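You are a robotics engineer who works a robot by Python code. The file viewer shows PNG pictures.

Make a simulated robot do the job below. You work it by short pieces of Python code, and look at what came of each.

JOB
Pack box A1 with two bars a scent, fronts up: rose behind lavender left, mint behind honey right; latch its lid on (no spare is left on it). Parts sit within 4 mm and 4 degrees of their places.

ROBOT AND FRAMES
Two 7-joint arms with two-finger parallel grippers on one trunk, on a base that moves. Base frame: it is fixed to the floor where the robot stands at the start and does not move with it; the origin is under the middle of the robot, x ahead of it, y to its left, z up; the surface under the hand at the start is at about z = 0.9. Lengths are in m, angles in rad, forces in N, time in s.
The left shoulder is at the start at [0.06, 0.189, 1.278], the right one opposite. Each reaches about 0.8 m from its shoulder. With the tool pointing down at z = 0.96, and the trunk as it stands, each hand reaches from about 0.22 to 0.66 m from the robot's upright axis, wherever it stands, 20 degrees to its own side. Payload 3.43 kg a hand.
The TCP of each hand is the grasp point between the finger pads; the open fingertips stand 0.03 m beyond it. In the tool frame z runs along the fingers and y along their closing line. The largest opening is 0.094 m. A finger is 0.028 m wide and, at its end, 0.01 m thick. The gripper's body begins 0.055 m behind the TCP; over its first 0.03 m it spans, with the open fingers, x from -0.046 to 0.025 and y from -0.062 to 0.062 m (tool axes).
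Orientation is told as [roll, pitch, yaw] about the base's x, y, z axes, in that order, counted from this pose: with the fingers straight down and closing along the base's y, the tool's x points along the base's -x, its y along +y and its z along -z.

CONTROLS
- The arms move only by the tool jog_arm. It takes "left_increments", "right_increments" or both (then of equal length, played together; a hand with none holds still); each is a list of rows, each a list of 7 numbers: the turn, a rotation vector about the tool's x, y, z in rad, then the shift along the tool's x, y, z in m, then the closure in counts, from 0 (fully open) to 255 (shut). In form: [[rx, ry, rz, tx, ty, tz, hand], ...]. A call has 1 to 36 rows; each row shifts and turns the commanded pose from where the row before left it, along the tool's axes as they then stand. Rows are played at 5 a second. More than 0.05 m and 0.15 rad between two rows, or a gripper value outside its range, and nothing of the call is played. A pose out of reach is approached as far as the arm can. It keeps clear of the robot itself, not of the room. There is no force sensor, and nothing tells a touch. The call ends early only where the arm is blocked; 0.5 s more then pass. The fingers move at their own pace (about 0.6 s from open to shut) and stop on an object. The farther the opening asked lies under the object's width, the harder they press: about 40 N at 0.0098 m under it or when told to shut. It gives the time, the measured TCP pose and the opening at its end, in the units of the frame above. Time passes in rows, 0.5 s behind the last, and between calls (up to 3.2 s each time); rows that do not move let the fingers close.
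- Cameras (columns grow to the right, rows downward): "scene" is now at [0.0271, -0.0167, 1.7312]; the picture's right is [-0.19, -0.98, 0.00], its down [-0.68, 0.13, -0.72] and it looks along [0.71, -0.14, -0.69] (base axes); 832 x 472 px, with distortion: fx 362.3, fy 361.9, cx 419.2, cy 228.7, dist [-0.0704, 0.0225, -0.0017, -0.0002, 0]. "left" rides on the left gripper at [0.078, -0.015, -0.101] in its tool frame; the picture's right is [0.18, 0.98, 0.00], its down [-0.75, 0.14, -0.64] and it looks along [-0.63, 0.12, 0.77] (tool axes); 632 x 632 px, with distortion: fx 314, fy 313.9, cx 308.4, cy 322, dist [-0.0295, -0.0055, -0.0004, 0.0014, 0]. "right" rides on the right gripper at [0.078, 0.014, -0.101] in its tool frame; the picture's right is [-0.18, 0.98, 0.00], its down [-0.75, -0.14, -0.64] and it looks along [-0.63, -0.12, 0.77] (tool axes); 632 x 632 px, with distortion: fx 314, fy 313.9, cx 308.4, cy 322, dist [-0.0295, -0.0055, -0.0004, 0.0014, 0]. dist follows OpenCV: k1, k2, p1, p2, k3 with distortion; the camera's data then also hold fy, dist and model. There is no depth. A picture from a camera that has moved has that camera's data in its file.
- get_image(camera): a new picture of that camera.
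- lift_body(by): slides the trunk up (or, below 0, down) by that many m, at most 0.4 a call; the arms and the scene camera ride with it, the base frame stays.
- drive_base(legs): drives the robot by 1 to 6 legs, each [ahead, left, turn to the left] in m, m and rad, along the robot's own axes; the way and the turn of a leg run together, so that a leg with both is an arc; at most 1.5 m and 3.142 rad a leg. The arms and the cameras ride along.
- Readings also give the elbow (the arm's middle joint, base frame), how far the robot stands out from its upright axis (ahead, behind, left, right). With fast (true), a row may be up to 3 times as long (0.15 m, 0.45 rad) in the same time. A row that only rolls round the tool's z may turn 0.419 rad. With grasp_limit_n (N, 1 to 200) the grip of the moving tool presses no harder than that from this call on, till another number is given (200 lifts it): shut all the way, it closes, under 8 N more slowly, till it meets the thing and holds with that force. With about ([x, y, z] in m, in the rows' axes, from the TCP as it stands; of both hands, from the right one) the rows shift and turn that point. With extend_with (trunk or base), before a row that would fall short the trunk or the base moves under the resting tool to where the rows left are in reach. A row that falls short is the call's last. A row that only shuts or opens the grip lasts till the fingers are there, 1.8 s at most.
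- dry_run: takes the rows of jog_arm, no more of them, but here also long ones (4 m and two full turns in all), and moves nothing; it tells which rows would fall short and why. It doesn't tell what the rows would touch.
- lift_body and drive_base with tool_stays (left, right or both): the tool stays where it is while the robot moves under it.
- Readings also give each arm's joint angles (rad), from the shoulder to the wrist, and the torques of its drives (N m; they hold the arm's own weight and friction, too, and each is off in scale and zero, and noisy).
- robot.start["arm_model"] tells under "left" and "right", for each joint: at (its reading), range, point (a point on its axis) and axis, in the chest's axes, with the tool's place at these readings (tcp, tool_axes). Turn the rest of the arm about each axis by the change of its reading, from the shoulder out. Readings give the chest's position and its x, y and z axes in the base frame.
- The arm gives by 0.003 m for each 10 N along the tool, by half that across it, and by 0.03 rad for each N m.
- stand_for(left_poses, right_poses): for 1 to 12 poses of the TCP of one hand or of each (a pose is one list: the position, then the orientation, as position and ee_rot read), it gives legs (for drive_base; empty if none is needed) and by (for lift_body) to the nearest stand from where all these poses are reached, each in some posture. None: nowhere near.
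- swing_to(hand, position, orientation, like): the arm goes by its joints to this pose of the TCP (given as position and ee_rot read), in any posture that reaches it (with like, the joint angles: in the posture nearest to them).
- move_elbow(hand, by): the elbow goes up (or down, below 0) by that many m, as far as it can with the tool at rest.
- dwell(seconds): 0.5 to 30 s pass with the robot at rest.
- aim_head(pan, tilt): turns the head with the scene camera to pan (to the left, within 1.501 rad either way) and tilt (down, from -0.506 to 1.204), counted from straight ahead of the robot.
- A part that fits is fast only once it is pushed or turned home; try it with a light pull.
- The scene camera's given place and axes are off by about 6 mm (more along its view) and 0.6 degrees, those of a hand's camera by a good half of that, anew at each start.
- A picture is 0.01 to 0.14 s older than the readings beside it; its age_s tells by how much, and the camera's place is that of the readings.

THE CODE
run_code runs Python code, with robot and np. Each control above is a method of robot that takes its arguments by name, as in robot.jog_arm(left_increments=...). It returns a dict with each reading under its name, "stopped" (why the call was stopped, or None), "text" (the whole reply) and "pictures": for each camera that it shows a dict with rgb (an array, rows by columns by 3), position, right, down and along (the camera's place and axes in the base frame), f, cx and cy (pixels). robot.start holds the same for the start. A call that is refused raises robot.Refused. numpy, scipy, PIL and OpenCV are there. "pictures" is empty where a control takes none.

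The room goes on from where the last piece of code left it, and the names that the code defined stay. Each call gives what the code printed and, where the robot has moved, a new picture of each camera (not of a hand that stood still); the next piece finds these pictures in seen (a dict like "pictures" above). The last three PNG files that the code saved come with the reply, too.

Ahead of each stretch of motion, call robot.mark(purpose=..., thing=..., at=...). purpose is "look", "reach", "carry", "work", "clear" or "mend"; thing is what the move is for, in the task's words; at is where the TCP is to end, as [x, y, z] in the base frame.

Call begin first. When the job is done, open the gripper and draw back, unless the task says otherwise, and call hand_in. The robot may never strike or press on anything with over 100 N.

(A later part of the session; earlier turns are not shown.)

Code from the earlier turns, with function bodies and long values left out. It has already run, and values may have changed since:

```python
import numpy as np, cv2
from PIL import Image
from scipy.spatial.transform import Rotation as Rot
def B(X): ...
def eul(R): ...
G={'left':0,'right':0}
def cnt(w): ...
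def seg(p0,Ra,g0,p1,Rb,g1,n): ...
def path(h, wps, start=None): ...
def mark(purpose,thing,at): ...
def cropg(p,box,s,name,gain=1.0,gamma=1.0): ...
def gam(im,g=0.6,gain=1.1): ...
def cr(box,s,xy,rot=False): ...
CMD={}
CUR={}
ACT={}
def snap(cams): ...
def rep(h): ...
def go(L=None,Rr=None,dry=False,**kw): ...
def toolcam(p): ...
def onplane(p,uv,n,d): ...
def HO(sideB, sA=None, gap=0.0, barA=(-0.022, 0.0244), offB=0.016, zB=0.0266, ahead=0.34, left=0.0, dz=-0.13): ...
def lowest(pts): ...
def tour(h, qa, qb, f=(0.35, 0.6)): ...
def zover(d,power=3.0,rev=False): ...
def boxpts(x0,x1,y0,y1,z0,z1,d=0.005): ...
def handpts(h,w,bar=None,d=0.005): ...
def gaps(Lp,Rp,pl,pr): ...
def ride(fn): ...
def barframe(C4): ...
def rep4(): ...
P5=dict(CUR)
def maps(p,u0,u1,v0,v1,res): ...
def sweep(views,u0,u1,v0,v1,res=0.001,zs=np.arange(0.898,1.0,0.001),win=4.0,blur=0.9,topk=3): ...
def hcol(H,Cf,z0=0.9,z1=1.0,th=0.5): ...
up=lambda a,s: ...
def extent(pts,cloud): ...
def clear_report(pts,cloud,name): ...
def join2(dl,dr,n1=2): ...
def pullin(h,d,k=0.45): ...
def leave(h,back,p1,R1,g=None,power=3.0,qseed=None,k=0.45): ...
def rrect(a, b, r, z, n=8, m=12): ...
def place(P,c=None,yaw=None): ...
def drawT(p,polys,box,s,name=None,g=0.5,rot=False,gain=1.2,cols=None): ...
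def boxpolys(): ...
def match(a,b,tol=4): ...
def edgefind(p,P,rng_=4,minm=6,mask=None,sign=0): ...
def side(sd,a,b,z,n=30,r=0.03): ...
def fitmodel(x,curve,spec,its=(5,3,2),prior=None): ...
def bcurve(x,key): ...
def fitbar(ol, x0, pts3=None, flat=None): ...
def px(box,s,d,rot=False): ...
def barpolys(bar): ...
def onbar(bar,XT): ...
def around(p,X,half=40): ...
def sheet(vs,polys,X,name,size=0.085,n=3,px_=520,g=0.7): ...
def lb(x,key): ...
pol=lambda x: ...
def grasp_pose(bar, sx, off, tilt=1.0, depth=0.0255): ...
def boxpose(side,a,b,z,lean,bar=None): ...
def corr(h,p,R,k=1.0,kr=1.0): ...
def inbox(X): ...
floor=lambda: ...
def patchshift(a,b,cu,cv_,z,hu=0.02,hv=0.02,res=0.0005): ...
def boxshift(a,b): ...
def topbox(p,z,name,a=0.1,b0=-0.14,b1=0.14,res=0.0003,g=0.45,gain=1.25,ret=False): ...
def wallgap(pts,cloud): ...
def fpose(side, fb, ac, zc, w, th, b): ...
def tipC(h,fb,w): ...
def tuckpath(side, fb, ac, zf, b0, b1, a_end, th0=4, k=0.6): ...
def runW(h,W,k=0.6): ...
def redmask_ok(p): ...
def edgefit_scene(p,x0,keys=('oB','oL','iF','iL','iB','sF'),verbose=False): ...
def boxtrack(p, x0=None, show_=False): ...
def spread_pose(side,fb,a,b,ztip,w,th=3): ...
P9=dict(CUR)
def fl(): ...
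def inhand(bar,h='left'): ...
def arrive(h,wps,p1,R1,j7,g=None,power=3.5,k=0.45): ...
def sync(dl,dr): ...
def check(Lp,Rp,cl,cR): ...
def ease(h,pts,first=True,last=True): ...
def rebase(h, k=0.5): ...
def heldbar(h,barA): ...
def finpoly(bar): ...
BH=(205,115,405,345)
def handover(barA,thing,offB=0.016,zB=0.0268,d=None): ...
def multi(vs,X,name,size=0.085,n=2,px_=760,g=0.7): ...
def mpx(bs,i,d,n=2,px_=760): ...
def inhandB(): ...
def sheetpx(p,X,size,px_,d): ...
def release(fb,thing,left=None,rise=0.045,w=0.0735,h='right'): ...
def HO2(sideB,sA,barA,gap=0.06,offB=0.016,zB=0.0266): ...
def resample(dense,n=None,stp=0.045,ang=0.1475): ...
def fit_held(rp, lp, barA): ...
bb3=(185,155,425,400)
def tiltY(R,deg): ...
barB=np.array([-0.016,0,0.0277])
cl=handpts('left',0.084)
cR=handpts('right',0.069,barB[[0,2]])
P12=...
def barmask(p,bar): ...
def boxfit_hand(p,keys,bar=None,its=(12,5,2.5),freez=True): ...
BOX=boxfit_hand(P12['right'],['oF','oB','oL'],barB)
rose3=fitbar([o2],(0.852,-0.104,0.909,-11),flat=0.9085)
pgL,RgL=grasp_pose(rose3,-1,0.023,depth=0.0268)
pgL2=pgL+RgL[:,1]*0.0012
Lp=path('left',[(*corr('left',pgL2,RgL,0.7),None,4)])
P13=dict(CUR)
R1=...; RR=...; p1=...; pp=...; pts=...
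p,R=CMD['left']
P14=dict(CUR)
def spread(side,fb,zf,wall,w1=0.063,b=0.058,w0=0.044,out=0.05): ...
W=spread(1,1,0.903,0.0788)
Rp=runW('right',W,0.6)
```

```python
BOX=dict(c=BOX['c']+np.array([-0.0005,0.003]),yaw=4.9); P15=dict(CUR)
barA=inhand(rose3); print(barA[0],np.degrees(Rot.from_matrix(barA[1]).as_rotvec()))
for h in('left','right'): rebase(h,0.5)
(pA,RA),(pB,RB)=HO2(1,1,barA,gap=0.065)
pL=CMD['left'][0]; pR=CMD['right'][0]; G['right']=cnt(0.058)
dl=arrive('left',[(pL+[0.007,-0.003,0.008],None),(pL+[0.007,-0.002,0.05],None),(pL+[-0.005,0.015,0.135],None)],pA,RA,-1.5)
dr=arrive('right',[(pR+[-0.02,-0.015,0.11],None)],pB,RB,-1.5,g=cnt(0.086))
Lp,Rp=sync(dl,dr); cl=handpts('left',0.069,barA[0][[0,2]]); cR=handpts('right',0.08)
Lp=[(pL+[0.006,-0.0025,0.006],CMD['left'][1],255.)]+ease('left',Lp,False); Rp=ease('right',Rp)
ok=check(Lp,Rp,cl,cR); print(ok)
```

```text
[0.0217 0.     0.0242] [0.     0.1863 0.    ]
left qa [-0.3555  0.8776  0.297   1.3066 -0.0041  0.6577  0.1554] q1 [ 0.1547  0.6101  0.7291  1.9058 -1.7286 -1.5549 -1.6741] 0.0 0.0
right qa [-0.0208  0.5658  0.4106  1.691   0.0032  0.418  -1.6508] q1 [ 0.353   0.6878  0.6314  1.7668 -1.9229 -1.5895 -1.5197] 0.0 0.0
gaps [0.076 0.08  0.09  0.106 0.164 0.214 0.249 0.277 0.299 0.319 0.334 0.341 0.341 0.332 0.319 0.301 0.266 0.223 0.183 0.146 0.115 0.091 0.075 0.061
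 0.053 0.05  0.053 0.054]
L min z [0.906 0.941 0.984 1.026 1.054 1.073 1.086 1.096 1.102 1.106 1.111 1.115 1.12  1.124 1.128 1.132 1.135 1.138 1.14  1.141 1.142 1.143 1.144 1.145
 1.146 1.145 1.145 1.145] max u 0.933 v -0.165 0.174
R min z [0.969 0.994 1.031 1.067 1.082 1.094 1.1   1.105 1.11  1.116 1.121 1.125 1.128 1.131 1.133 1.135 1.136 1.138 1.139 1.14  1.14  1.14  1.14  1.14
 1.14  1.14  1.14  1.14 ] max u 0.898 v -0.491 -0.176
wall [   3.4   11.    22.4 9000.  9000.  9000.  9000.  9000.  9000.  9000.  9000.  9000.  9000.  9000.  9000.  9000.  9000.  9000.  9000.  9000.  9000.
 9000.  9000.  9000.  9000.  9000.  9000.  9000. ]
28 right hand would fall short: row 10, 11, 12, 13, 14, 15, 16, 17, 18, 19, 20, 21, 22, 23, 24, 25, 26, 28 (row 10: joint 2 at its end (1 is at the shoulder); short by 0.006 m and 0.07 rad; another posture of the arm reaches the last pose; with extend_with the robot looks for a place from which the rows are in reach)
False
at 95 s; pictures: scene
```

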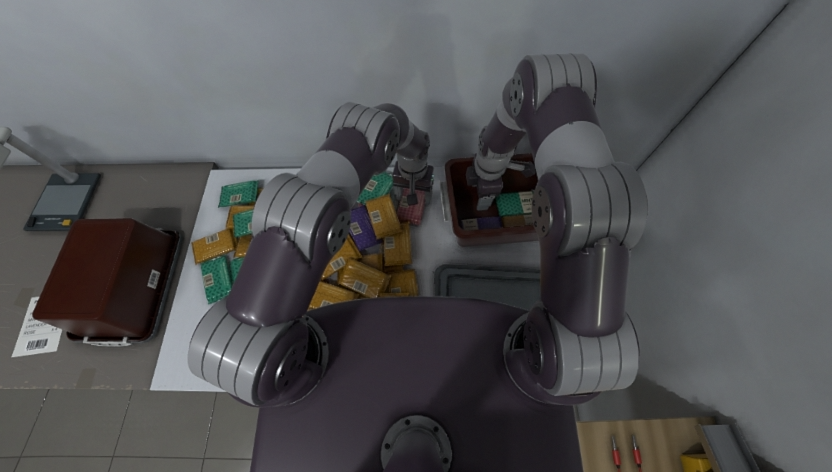

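```python
TO=dict(b1=0,b2=0,f=(0.35,0.6),j=(0.2,-0.3))
def tour(h,qa,qb,f=None):
    qa=np.array(qa,float);qb=np.array(qb,float); f=TO['f']
    if qa[5]*qb[5]>0: return [qa,qb]
    if qa[5]<0: return tour(h,qb,qa,f)[::-1]
    m1=qa+(qb-qa)*f[0]; m2=qa+(qb-qa)*f[1]; m1[4]=TO['b1']; m2[4]=TO['b2']; m1[5]=min(TO['j'][0],qa[5]*0.5); m2[5]=TO['j'][1]
    return [qa,m1,m2,qb]
import io,contextlib
def quiet(fn,*a,**k):
    with contextlib.redirect_stdout(io.StringIO()): return fn(*a,**k)
for j in((0.2,-0.3),(0.25,-0.5)):
    for b1,b2 in((0,0),(0.05,0.05),(-0.05,-0.05),(-0.15,-0.3),(0.15,0.15),(-0.3,-0.6)):
        TO.update(b1=b1,b2=b2,j=j)
        dr=quiet(arrive,'right',[(pR+[-0.02,-0.015,0.11],None)],pB,RB,-1.5,g=cnt(0.086))
        Rp=ease('right',resample(dr,26)); print(j,b1,b2,len(Rp),quiet(go,None,Rp,dry=True))
```

```text
(0.2, -0.3) 0 0 28 False
(0.2, -0.3) 0.05 0.05 28 True
(0.2, -0.3) -0.05 -0.05 28 False
(0.2, -0.3) -0.15 -0.3 28 False
(0.2, -0.3) 0.15 0.15 28 False
(0.2, -0.3) -0.3 -0.6 28 False
(0.25, -0.5) 0 0 28 True
(0.25, -0.5) 0.05 0.05 28 True
(0.25, -0.5) -0.05 -0.05 28 False
(0.25, -0.5) -0.15 -0.3 28 False
(0.25, -0.5) 0.15 0.15 28 False
(0.25, -0.5) -0.3 -0.6 28 False
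at 95 s; pictures: scene
```

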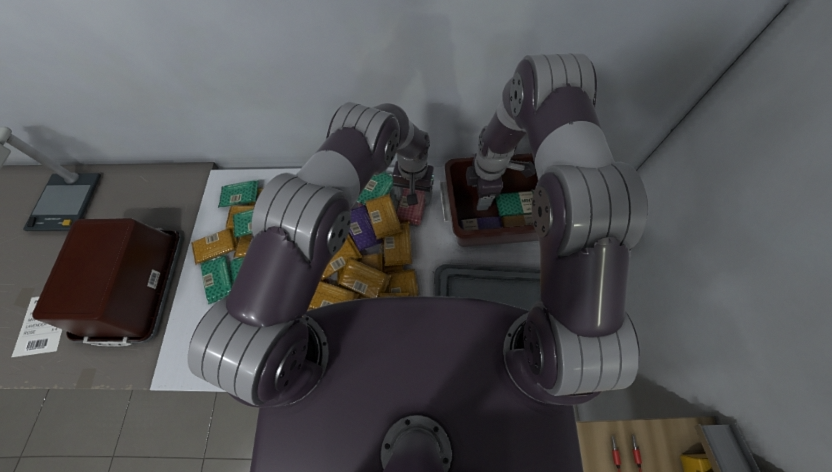

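```python
TO.update(b1=0.025,b2=0.025,j=(0.25,-0.55))
dr=arrive('right',[(pR+[-0.02,-0.015,0.11],None)],pB,RB,-1.5,g=cnt(0.086))
TO.update(b1=0,b2=0)
dl=arrive('left',[(pL+[0.007,-0.003,0.008],None),(pL+[0.007,-0.002,0.05],None),(pL+[-0.005,0.015,0.135],None)],pA,RA,-1.5)
Lp,Rp=sync(dl,dr)
Lp=[(pL+[0.006,-0.0025,0.006],CMD['left'][1],255.)]+ease('left',Lp,False); Rp=ease('right',Rp)
if check(Lp,Rp,cl,cR):
    mark('carry','rose bar',pA); go(Lp,Rp,grasp_limit_n=25); snap(['scene']); PH=dict(CUR)
    hb=heldbar('left',barA); p,R=ACT['right']; print('bar in right',R.T@(hb[0]-p),R.T@hb[1][:,0])
    drawT(PH['right'],finpoly(hb),BH,4,'a.png',g=0.6)
    drawT(PH['left'],finpoly(hb),(210,25,480,370),3,'b.png',g=0.6)
```

```text
right qa [-0.0208  0.5658  0.4106  1.691   0.0032  0.418  -1.6508] q1 [ 0.353   0.6878  0.6314  1.7668 -1.9229 -1.5895 -1.5197] 0.0 0.0
left qa [-0.3555  0.8776  0.297   1.3066 -0.0041  0.6577  0.1554] q1 [ 0.1547  0.6101  0.7291  1.9058 -1.7286 -1.5549 -1.6741] 0.0 0.0
gaps [0.077 0.08  0.09  0.112 0.171 0.217 0.249 0.273 0.289 0.302 0.314 0.324 0.333 0.331 0.317 0.299 0.279 0.235 0.19  0.149 0.115 0.088 0.071 0.059
 0.051 0.049 0.052 0.054]
L min z [0.906 0.941 0.985 1.028 1.055 1.075 1.089 1.098 1.1   1.1   1.101 1.103 1.108 1.114 1.12  1.125 1.13  1.134 1.138 1.141 1.143 1.144 1.145 1.145
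 1.145 1.145 1.145 1.145] max u 0.933 v -0.165 0.165
R min z [0.969 0.996 1.035 1.069 1.083 1.093 1.098 1.102 1.106 1.11  1.117 1.123 1.127 1.131 1.134 1.136 1.138 1.139 1.139 1.139 1.139 1.14  1.14  1.14
 1.14  1.14  1.14  1.14 ] max u 0.898 v -0.488 -0.176
wall [   3.6   11.6   62.  9000.  9000.  9000.  9000.  9000.  9000.  9000.  9000.  9000.  9000.  9000.  9000.  9000.  9000.  9000.  9000.  9000.  9000.
 9000.  9000.  9000.  9000.  9000.  9000.  9000. ]
28 every row is in reach
left at [ 0.6812 -0.0958  1.196 ] ypr [179.9  -0.2  89.8] act-cmd [ 2.9 -0.   1. ] [0.2 0.2 0.1] read-act [-2.  -0.3  0.1] w 0.0685 q [0.154, 0.401, 1.042, 1.689, -1.726, -1.569, -1.562]
right at [ 0.7185 -0.2122  1.1938] ypr [179.9   0.  -90.1] act-cmd [ 2.5 -0.6 -1.2] [ 0.1  -0.   -0.05] read-act [-2.1 -1.1  1.5] w 0.0858 q [0.356, 0.557, 0.862, 1.599, -1.923, -1.616, -1.456]
bar in right [-0.0157 -0.0019  0.0922] [1.     0.0035 0.0027]
at 101 s; pictures: scene, right, left, a.png, b.png
```

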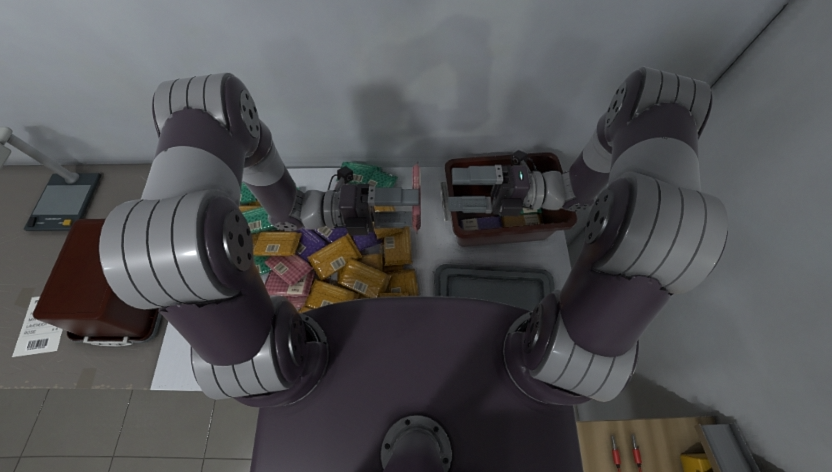

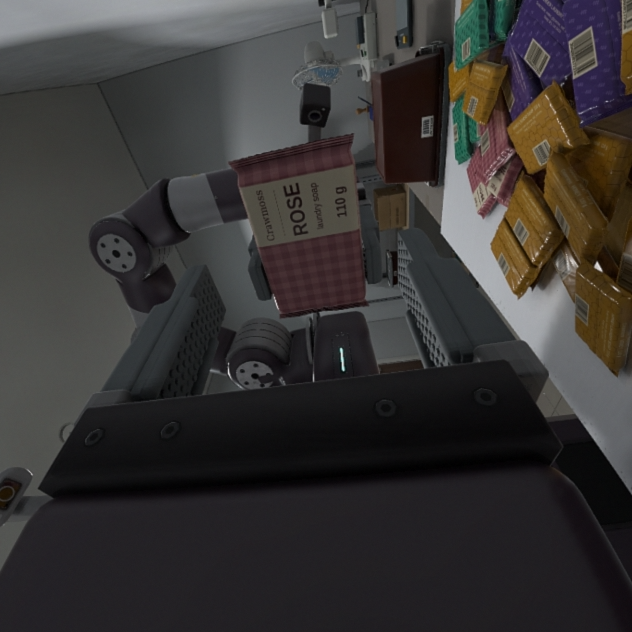

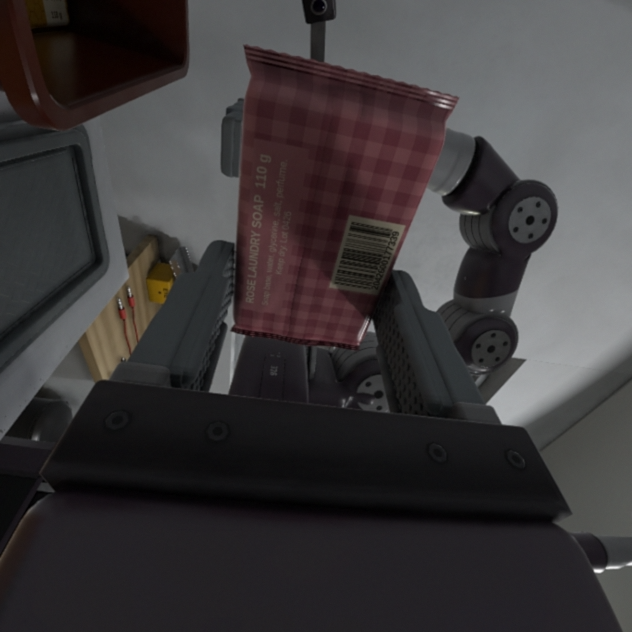

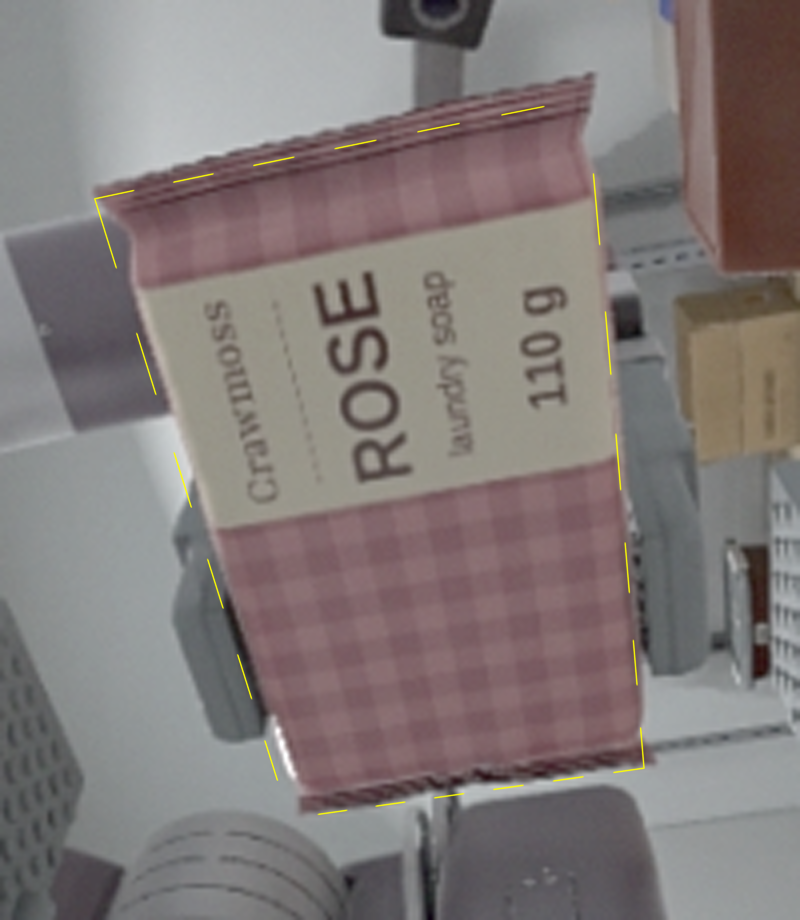

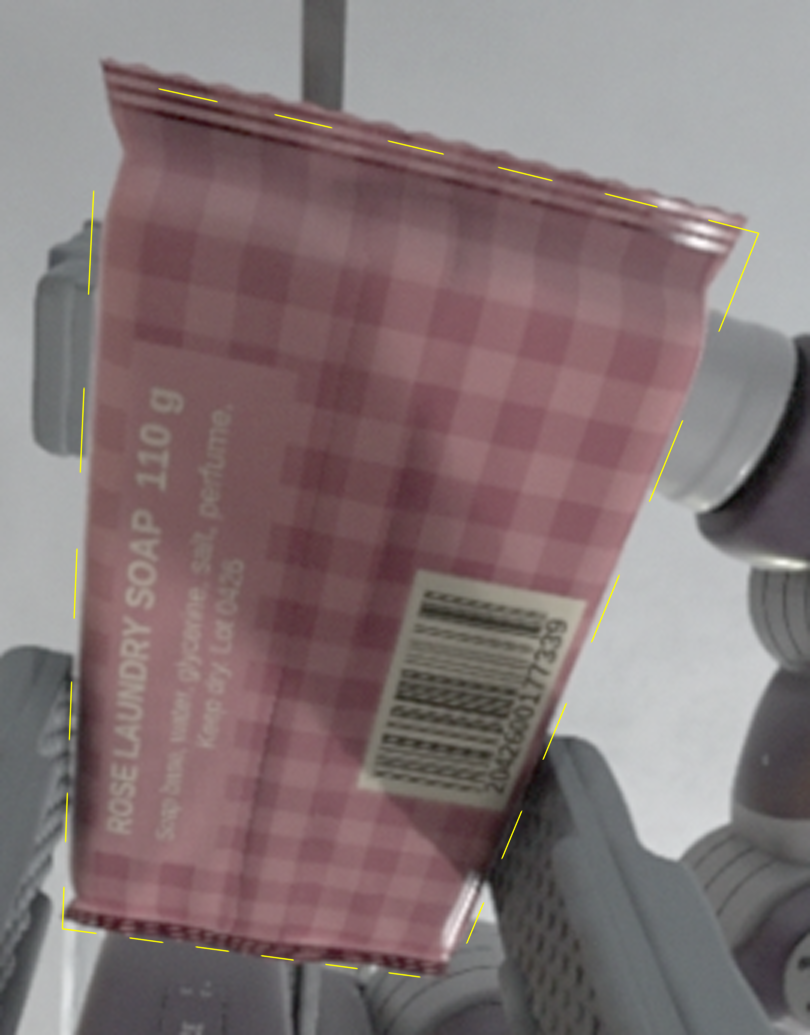

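```python
b5=(210,25,480,370)
barA2=fit_held([cr(BH,4,v) for v in[(92,190),(596,70),(657,762),(298,812)]],[cr(b5,3,v) for v in[(101,58),(749,217),(447,972),(63,918)]],barA)
if barA2[1][0,0]<0: print('flip')
barB=handover(barA2,'rose bar'); print(barB); PH2=dict(CUR)
cropg(CUR['right'],bb3,4,'b.png',1.2,0.6)
VS=[P12['left'],P5['right'],P9['scene'],PH['right']]; bs=multi(VS,np.array([0.79,-0.005,0.945]),'a.png',size=0.105,px_=800)
```

```text
shift [ 2.7 -2.6 -1.7] [ 0.3 -0.3 -0.9] left off [-1.4  0.5  1.1] rms 0.87 in right [-0.013  -0.0002  0.0896]
in left [ 0.023  -0.0006  0.0263]
gap [0.012]
right at [ 0.7218 -0.1507  1.1928] ypr [179.1  -0.4 -90. ] act-cmd [ 2.3 -1.5 -2.1] [-0.08  0.16 -0.13] read-act [-1.   0.6  0.9] w 0.0858 q [0.161, 0.532, 0.89, 1.637, -1.717, -1.585, -1.487]
bar in right [-0.0166 -0.0013  0.0279]
right at [ 0.7218 -0.1504  1.1944] ypr [179.   -0.4 -90.2] act-cmd [ 2.4 -1.1 -0.5] [ 0.08  0.18 -0.23] read-act [-1.6  0.6  0.2] w 0.0683 q [0.159, 0.531, 0.892, 1.641, -1.714, -1.587, -1.487]
left at [ 0.6809 -0.0941  1.1939] ypr [179.8  -0.   90.1] act-cmd [ 2.5  1.6 -1.1] [-0.07  0.01  0.  ] read-act [-1.  -1.7  0.5] w 0.0842 q [0.154, 0.407, 1.044, 1.686, -1.726, -1.573, -1.564]
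[-0.0167  0.      0.0275]
at 105 s; pictures: scene, right, left, b.png, a.png
```

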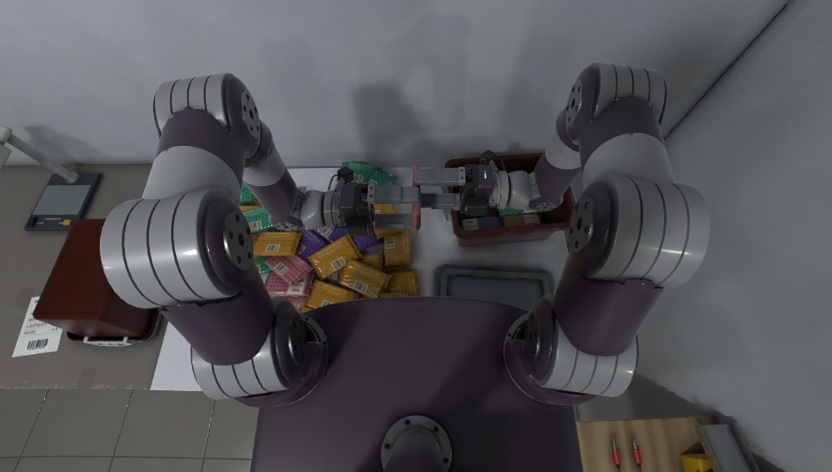

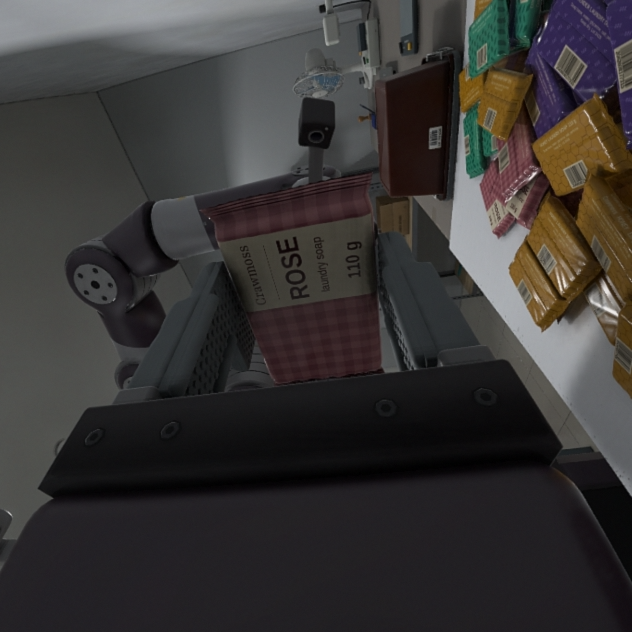

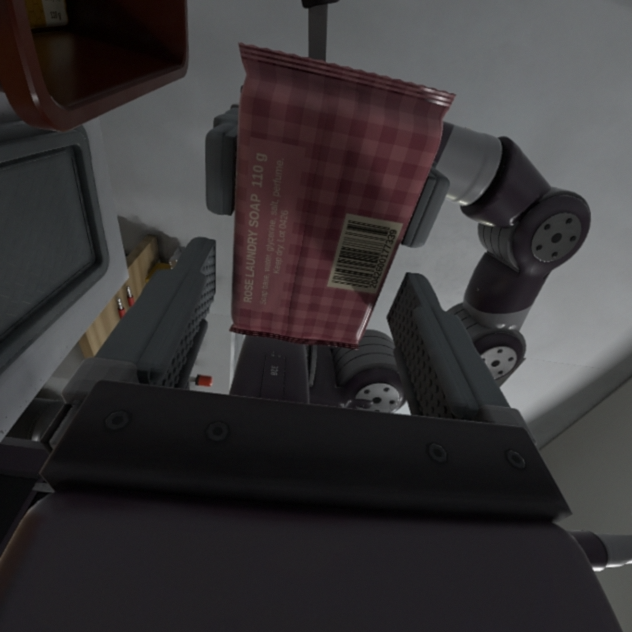

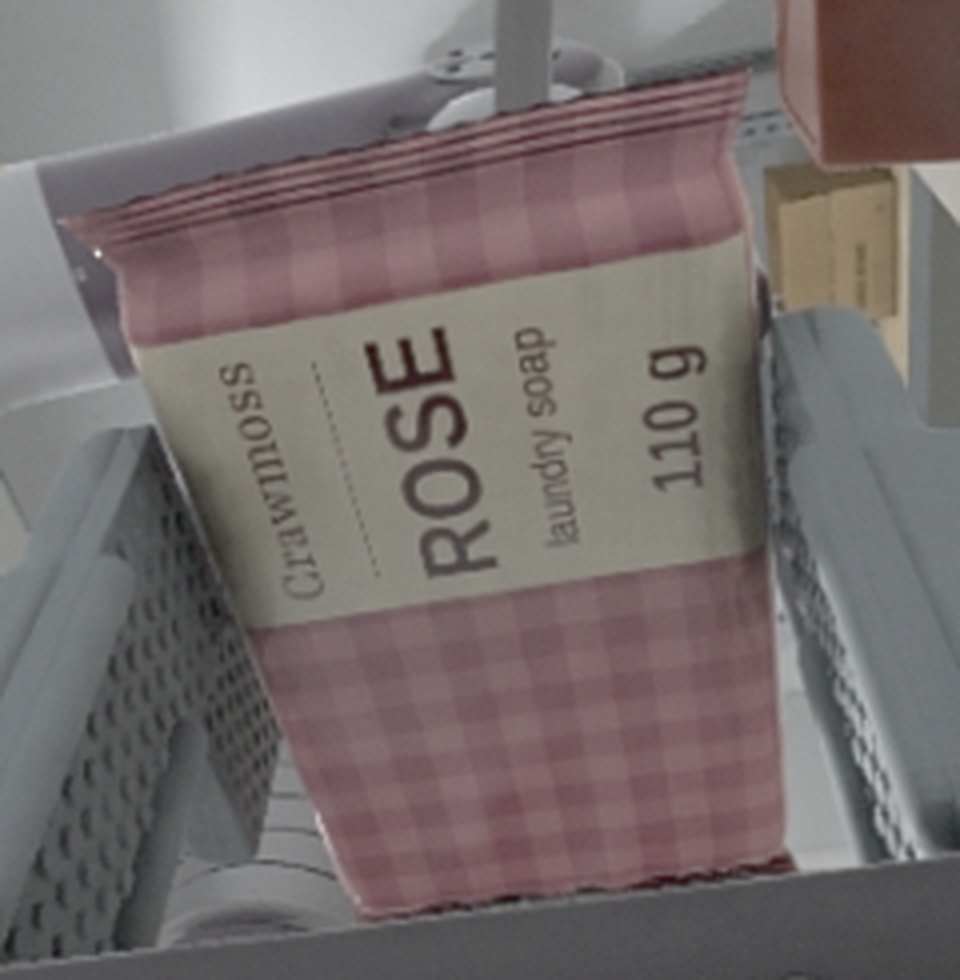

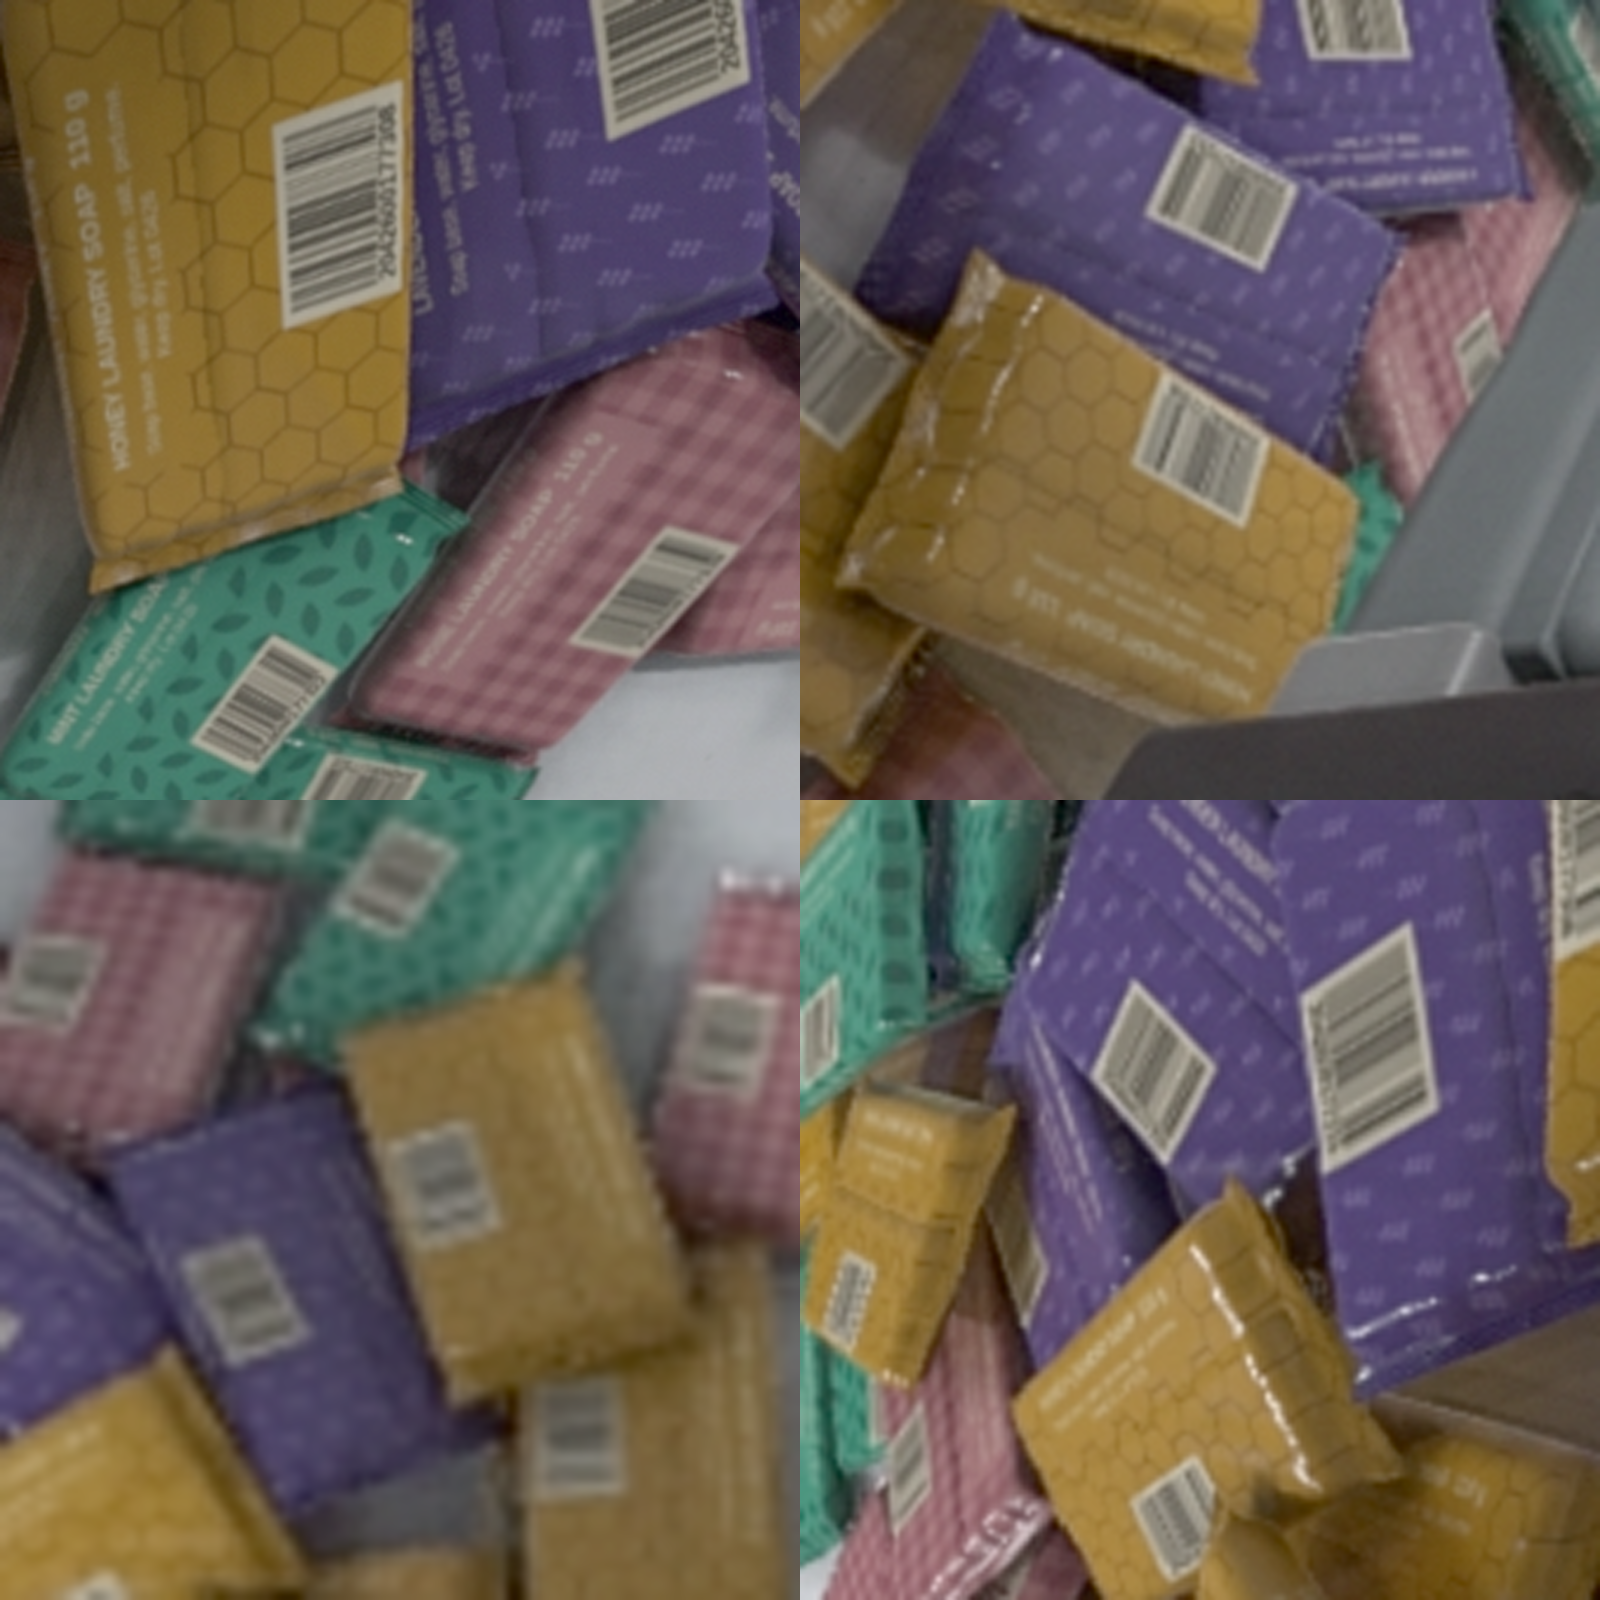

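```python
def inB(uvs,zs=(0.026,0.027,0.028)):
    tc=toolcam(CUR['right'])
    for z in zs:
        c=onplane(tc,uvs,[0,0,1],z); print(z,c[:,:2].ravel(),round(np.linalg.norm(c[0]-c[1]),4),'centre x',round(c[:,0].mean()-0.0572,4))
inB([cr(bb3,4,(57,218)),cr(bb3,4,(753,66))])
m=lambda i,d:(VS[i],mpx(bs,i,d,px_=800))
olh=[m(0,dict(mi=(274,124),mo=(403,80),po=(403,290),pi=(283,330),pm=(90,592),pp=(402,487))),m(1,dict(mo=(1172,373),po=(1272,436),pi=(1243,528),mi=(1133,460),mp=(976,248),mm=(838,587))),m(2,dict(po=(385,1140),pi=(468,1120),mi=(498,1228),mo=(418,1248),pp=(342,1040),pm=(580,950),mp=(452,1405)))]
hon2=fitbar(olh,(0.8,-0.035,0.943,20))
oll=[m(0,dict(pi=(608,141),po=(750,85),pp=(778,305))),m(1,dict(mo=(1190,124),po=(1298,186),pi=(1260,270),mi=(1146,210),mp=(998,10),mm=(855,303),pp=(1408,235))),m(2,dict(po=(180,1260),pi=(255,1236),mi=(310,1332),mo=(230,1365))),m(3,dict(pi=(1410,924),po=(1302,996),mo=(1330,1172),mi=(1438,1108),mp=(1358,1400)))]
lav2=fitbar(oll,(0.765,0.02,0.935,22))
def bardist(bar,P):
    l=abs((P-bar[0])@bar[1])-[.0572,.0347,.0078]; return (np.linalg.norm(np.maximum(l,0),axis=1)+np.minimum(l.max(1),0)).min()
for off in(-0.023,0.023):
    for dep in(0.026,0.028):
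        p,R=grasp_pose(hon2,-1,off,depth=dep); print(off,dep,p,np.round(eul(R),1),[round(bardist(lav2,handpts('left',w,d=0.003)@R.T+p)*1e3,1) for w in(0.069,0.08)])
```

```text
0.026 [ 0.0399 -0.0353  0.0414  0.0342] 0.0695 centre x -0.0165
0.027 [ 0.0396 -0.0357  0.0412  0.0343] 0.0701 centre x -0.0168
0.028 [ 0.0394 -0.0361  0.0409  0.0345] 0.0706 centre x -0.0171
bar [ 0.8013 -0.0335  0.9403] yaw a 17.8 slope a,b [-0.1 -1.1] res 2.4 0.83
bar [0.7745 0.0262 0.927 ] yaw a 28.4 slope a,b [ 4.  17.2] res 4.9 1.52
-0.023 0.026 [ 0.7793 -0.04    0.9663] [17.8  0.1 -1.1] [np.float64(6.5), np.float64(4.8)]
-0.023 0.028 [ 0.7793 -0.04    0.9683] [17.8  0.1 -1.1] [np.float64(8.4), np.float64(6.7)]
0.023 0.026 [ 0.8231 -0.0259  0.9662] [17.8  0.1 -1.1] [np.float64(5.9), np.float64(4.1)]
0.023 0.028 [ 0.8231 -0.0259  0.9682] [17.8  0.1 -1.1] [np.float64(7.8), np.float64(6.0)]
at 105 s; pictures: none, as the robot has not moved
```

```python
import inspect
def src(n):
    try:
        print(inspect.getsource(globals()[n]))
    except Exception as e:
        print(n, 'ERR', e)
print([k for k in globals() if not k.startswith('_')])
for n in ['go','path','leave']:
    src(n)
print(CMD, G, barB, BOX)
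```

```text
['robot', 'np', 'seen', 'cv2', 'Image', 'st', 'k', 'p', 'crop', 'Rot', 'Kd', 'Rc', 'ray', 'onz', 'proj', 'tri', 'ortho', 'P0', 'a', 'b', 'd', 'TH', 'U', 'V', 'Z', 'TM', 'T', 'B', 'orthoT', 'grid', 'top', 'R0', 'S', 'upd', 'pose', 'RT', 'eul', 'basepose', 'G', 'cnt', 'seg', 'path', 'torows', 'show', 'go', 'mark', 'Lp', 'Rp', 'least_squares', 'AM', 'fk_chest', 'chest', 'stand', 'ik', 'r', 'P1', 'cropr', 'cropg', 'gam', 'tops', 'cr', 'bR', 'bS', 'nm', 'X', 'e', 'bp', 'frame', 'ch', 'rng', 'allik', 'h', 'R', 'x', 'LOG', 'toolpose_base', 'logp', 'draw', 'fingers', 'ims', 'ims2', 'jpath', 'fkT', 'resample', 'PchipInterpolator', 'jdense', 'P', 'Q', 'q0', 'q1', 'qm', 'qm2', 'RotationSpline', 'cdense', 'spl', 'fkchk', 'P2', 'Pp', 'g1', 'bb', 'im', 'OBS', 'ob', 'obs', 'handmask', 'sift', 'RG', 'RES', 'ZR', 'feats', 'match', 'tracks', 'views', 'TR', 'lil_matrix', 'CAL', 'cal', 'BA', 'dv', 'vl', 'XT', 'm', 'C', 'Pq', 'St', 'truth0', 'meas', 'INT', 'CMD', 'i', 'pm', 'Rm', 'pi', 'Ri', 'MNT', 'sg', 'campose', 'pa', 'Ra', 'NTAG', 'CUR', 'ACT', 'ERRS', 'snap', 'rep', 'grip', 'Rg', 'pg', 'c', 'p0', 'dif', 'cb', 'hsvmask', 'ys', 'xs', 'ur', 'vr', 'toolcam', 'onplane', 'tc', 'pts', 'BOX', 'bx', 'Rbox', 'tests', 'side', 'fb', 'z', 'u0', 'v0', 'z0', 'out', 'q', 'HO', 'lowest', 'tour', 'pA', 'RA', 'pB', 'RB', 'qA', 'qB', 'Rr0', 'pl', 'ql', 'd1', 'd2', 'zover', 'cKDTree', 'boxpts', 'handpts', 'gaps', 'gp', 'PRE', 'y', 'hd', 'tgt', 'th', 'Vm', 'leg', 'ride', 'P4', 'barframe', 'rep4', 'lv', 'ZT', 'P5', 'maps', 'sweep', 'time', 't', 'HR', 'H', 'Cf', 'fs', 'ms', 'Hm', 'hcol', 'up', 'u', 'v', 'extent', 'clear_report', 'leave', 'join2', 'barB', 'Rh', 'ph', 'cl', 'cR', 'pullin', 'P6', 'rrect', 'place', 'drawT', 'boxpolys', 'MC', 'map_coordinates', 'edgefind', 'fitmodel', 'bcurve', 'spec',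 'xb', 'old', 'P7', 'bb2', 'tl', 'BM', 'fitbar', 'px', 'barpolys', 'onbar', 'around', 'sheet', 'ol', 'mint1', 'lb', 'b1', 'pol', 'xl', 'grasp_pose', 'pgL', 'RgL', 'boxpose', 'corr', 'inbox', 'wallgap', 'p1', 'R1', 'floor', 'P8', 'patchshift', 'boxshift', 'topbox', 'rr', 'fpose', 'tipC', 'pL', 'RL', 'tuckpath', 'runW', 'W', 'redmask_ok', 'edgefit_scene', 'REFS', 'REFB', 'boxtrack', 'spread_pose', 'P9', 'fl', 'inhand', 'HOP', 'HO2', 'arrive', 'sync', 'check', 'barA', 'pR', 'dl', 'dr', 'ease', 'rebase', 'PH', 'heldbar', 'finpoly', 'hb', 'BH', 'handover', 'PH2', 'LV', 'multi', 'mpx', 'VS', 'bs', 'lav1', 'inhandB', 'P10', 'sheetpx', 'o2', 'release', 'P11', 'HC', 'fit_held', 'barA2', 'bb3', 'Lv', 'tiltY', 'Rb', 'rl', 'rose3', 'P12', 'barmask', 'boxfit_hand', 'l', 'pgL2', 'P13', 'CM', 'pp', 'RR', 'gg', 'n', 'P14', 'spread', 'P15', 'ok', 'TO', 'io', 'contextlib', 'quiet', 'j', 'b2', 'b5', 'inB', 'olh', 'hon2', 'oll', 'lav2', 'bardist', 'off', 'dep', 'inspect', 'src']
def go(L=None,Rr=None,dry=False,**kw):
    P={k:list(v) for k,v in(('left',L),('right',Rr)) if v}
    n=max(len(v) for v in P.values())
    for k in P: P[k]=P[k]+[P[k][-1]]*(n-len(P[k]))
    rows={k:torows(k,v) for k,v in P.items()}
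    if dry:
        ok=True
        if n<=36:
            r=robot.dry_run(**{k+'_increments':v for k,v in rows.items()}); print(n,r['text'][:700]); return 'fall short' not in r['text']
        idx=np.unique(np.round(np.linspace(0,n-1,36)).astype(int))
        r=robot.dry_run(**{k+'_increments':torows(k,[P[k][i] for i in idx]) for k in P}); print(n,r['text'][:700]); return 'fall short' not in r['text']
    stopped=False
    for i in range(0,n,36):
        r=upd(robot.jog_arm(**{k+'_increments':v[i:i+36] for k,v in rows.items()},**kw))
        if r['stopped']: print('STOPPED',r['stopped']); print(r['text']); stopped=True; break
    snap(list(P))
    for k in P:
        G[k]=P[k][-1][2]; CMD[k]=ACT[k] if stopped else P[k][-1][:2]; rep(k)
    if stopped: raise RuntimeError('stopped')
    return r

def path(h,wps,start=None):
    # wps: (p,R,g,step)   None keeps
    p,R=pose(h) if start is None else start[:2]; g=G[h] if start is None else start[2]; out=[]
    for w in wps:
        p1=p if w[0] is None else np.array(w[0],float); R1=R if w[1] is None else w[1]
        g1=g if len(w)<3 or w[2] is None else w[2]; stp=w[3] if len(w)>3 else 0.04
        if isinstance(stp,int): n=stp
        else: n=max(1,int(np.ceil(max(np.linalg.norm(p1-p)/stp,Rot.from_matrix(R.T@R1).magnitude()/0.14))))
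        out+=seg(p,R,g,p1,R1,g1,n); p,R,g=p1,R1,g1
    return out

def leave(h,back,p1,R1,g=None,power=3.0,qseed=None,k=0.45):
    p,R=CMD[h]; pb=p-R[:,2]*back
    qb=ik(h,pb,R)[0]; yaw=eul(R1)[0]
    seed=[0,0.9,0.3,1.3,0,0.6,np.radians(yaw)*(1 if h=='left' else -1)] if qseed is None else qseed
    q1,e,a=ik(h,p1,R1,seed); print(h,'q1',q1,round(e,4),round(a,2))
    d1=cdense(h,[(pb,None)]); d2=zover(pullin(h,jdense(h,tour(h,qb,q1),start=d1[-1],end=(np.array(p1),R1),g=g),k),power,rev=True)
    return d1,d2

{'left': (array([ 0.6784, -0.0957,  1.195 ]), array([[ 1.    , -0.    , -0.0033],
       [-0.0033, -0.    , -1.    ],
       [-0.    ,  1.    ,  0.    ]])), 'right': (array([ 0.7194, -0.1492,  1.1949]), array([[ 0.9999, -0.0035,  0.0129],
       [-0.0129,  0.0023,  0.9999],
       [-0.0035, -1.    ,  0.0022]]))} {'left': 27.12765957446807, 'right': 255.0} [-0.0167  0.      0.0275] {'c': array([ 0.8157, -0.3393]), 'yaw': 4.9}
at 105 s; pictures: none, as the robot has not moved
```

```python
snap(['scene','left','right'])
Image.fromarray(gam(CUR['scene']['rgb'],0.7,1.1)).resize((1664,944),Image.LANCZOS).save('s.png')
Image.fromarray(np.hstack([gam(CUR['left']['rgb']),gam(CUR['right']['rgb'])])).save('lr.png')
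rep('left');rep('right')
```

```text
left at [ 0.6809 -0.0941  1.1939] ypr [179.8  -0.   90.1] act-cmd [ 2.5  1.6 -1.1] [-0.07  0.01  0.  ] read-act [-1.  -1.7  0.5] w 0.0842 q [0.154, 0.407, 1.044, 1.686, -1.726, -1.573, -1.564]
right at [ 0.7215 -0.1502  1.1933] ypr [179.2  -0.4 -90. ] act-cmd [ 2.  -1.  -1.6] [-0.09  0.2  -0.02] read-act [ 0.2 -0.2  1.8] w 0.0683 q [0.159, 0.532, 0.89, 1.637, -1.714, -1.585, -1.485]
at 105 s; pictures: s.png, lr.png
```

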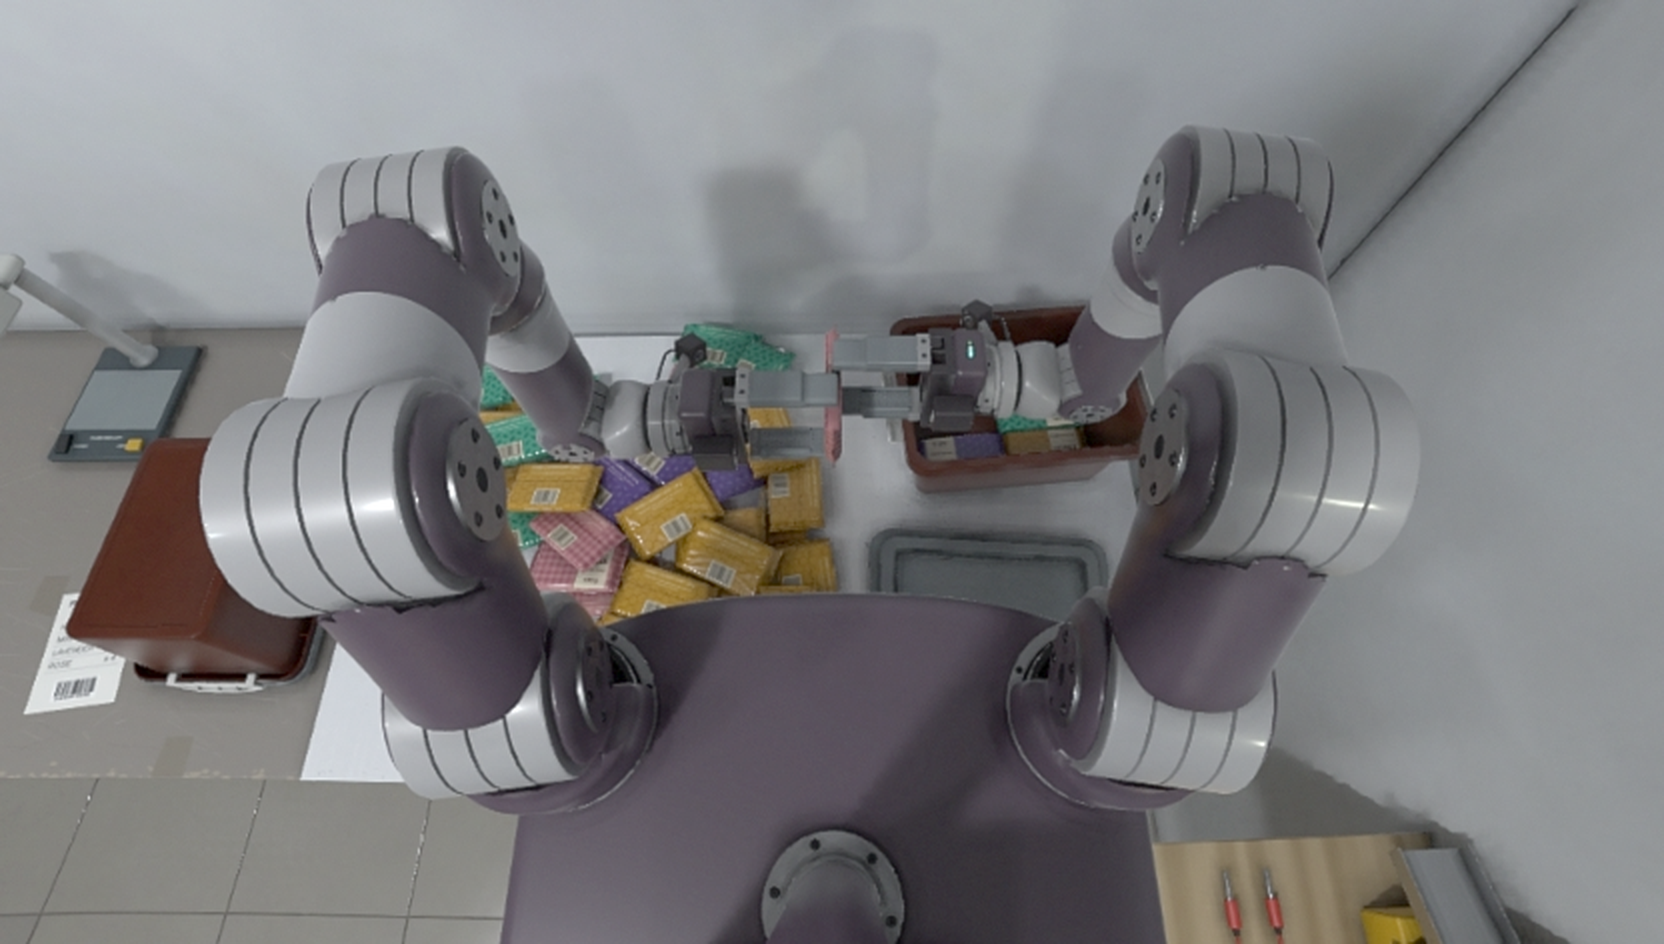

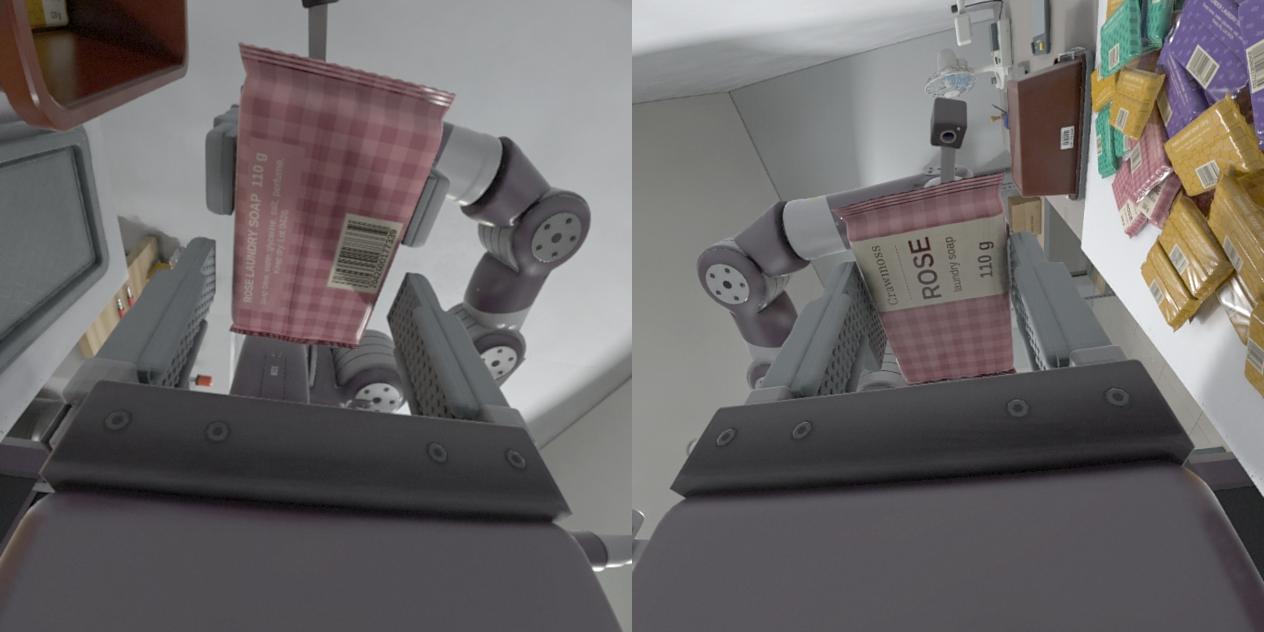

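```python
barB=np.array([-0.0165,0,0.026])
rebase('left');rebase('right')
p1,R1=boxpose(1,0.0335,0.0595,1.075,2.2)
pgL,RgL=grasp_pose(hon2,-1,-0.023,depth=0.026); print(p1,eul(R1),pgL,eul(RgL))
TO.update(b1=0.025,b2=0.025); dr=leave('right',0.03,p1,R1)
TO.update(b1=0,b2=0); dl=leave('left',0.045,pgL-RgL[:,2]*0.085,RgL,g=cnt(0.08))
Lp,Rp=join2(dl,dr)
cl=handpts('left',0.084); cR=handpts('right',0.069,(barB[0],barB[2]))
print(check(Lp,Rp,cl,cR))
```

```text
[ 0.8444 -0.2937  1.101 ] [94.9  0.  -2.2] [ 0.7793 -0.04    0.9663] [17.7777  0.1121 -1.0914]
right q1 [-0.0337  0.6279  0.3764  1.594   0.0043  0.5048 -1.626 ] 0.0 0.0
left q1 [-0.2832  0.636   0.4797  1.6999  0.0541  0.3171  0.5416] 0.0 0.01
gaps [0.028 0.065 0.052 0.047 0.049 0.056 0.069 0.09  0.117 0.148 0.182 0.217 0.253 0.287 0.316 0.338 0.349 0.344 0.337 0.33  0.319 0.303 0.286 0.263
 0.236 0.208 0.172 0.128]
L min z [1.137 1.137 1.137 1.137 1.137 1.136 1.136 1.136 1.135 1.133 1.132 1.13  1.129 1.127 1.125 1.123 1.121 1.118 1.114 1.111 1.108 1.105 1.1   1.089
 1.073 1.056 1.038 1.02 ] max u 0.841 v -0.103 0.194
R min z [1.144 1.144 1.145 1.144 1.144 1.144 1.144 1.144 1.144 1.143 1.143 1.143 1.142 1.14  1.138 1.135 1.131 1.127 1.121 1.116 1.111 1.107 1.104 1.1
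 1.095 1.089 1.079 1.066] max u 0.907 v -0.466 -0.124
wall [9000. 9000. 9000. 9000. 9000. 9000. 9000. 9000. 9000. 9000. 9000. 9000. 9000. 9000. 9000. 9000. 9000. 9000. 9000. 9000. 9000. 9000. 9000. 9000.
 9000. 9000. 9000. 9000.]
28 every row is in reach
True
at 105 s; pictures: scene
```

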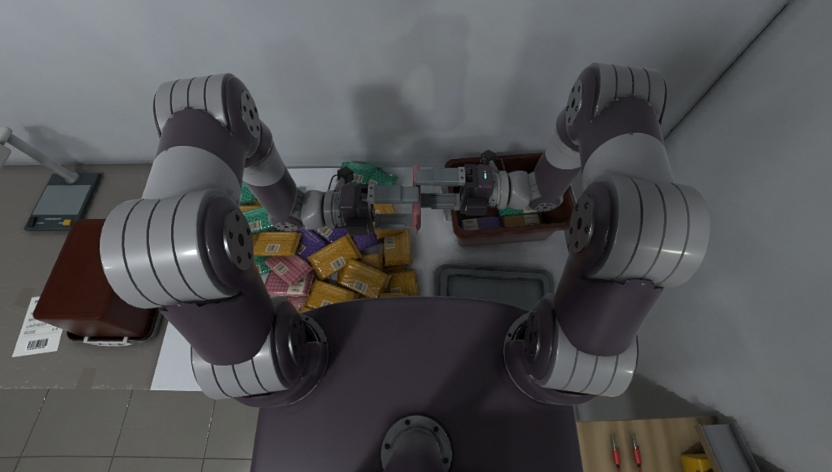

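```python
mark('carry','rose bar',boxpose(1,0.0335,0.0595,0.9262,2.2)[0])
go(Lp,Rp,grasp_limit_n=25); snap(['scene'])
nb=boxfit_hand(CUR['right'],['oF','oB','oL'],barB)
a=drawT(CUR['right'],fl(),(0,0,632,632),1.3)
b=drawT(CUR['left'],barpolys(hon2)+barpolys(lav2),(0,0,632,632),1.3)
Image.fromarray(np.hstack([b,a])).save('lr.png')
```

```text
left at [ 0.7794 -0.0388  1.049 ] ypr [17.9  0.1 -1.1] act-cmd [ 0.4 -0.4 -2.3] [-0.03 -0.07  0.14] read-act [-0.7  0.   1.1] w 0.0805 q [-0.288, 0.656, 0.447, 1.728, 0.054, 0.3, 0.55]
right at [ 0.8457 -0.2959  1.1014] ypr [94.9 -0.2 -2.4] act-cmd [ 1.4 -2.2  0.4] [ 0.24 -0.17  0.01] read-act [-2.8 -0.1 -0.9] w 0.0683 q [-0.026, 0.606, 0.405, 1.593, 0.014, 0.494, -1.644]
[('oF', 30, 0.0, 0.2), ('oB', 28, 0.0, 0.2)] [ 0.8176 -0.3456] 4.82 dz 1.3
at 112 s; pictures: scene, right, left, lr.png
```

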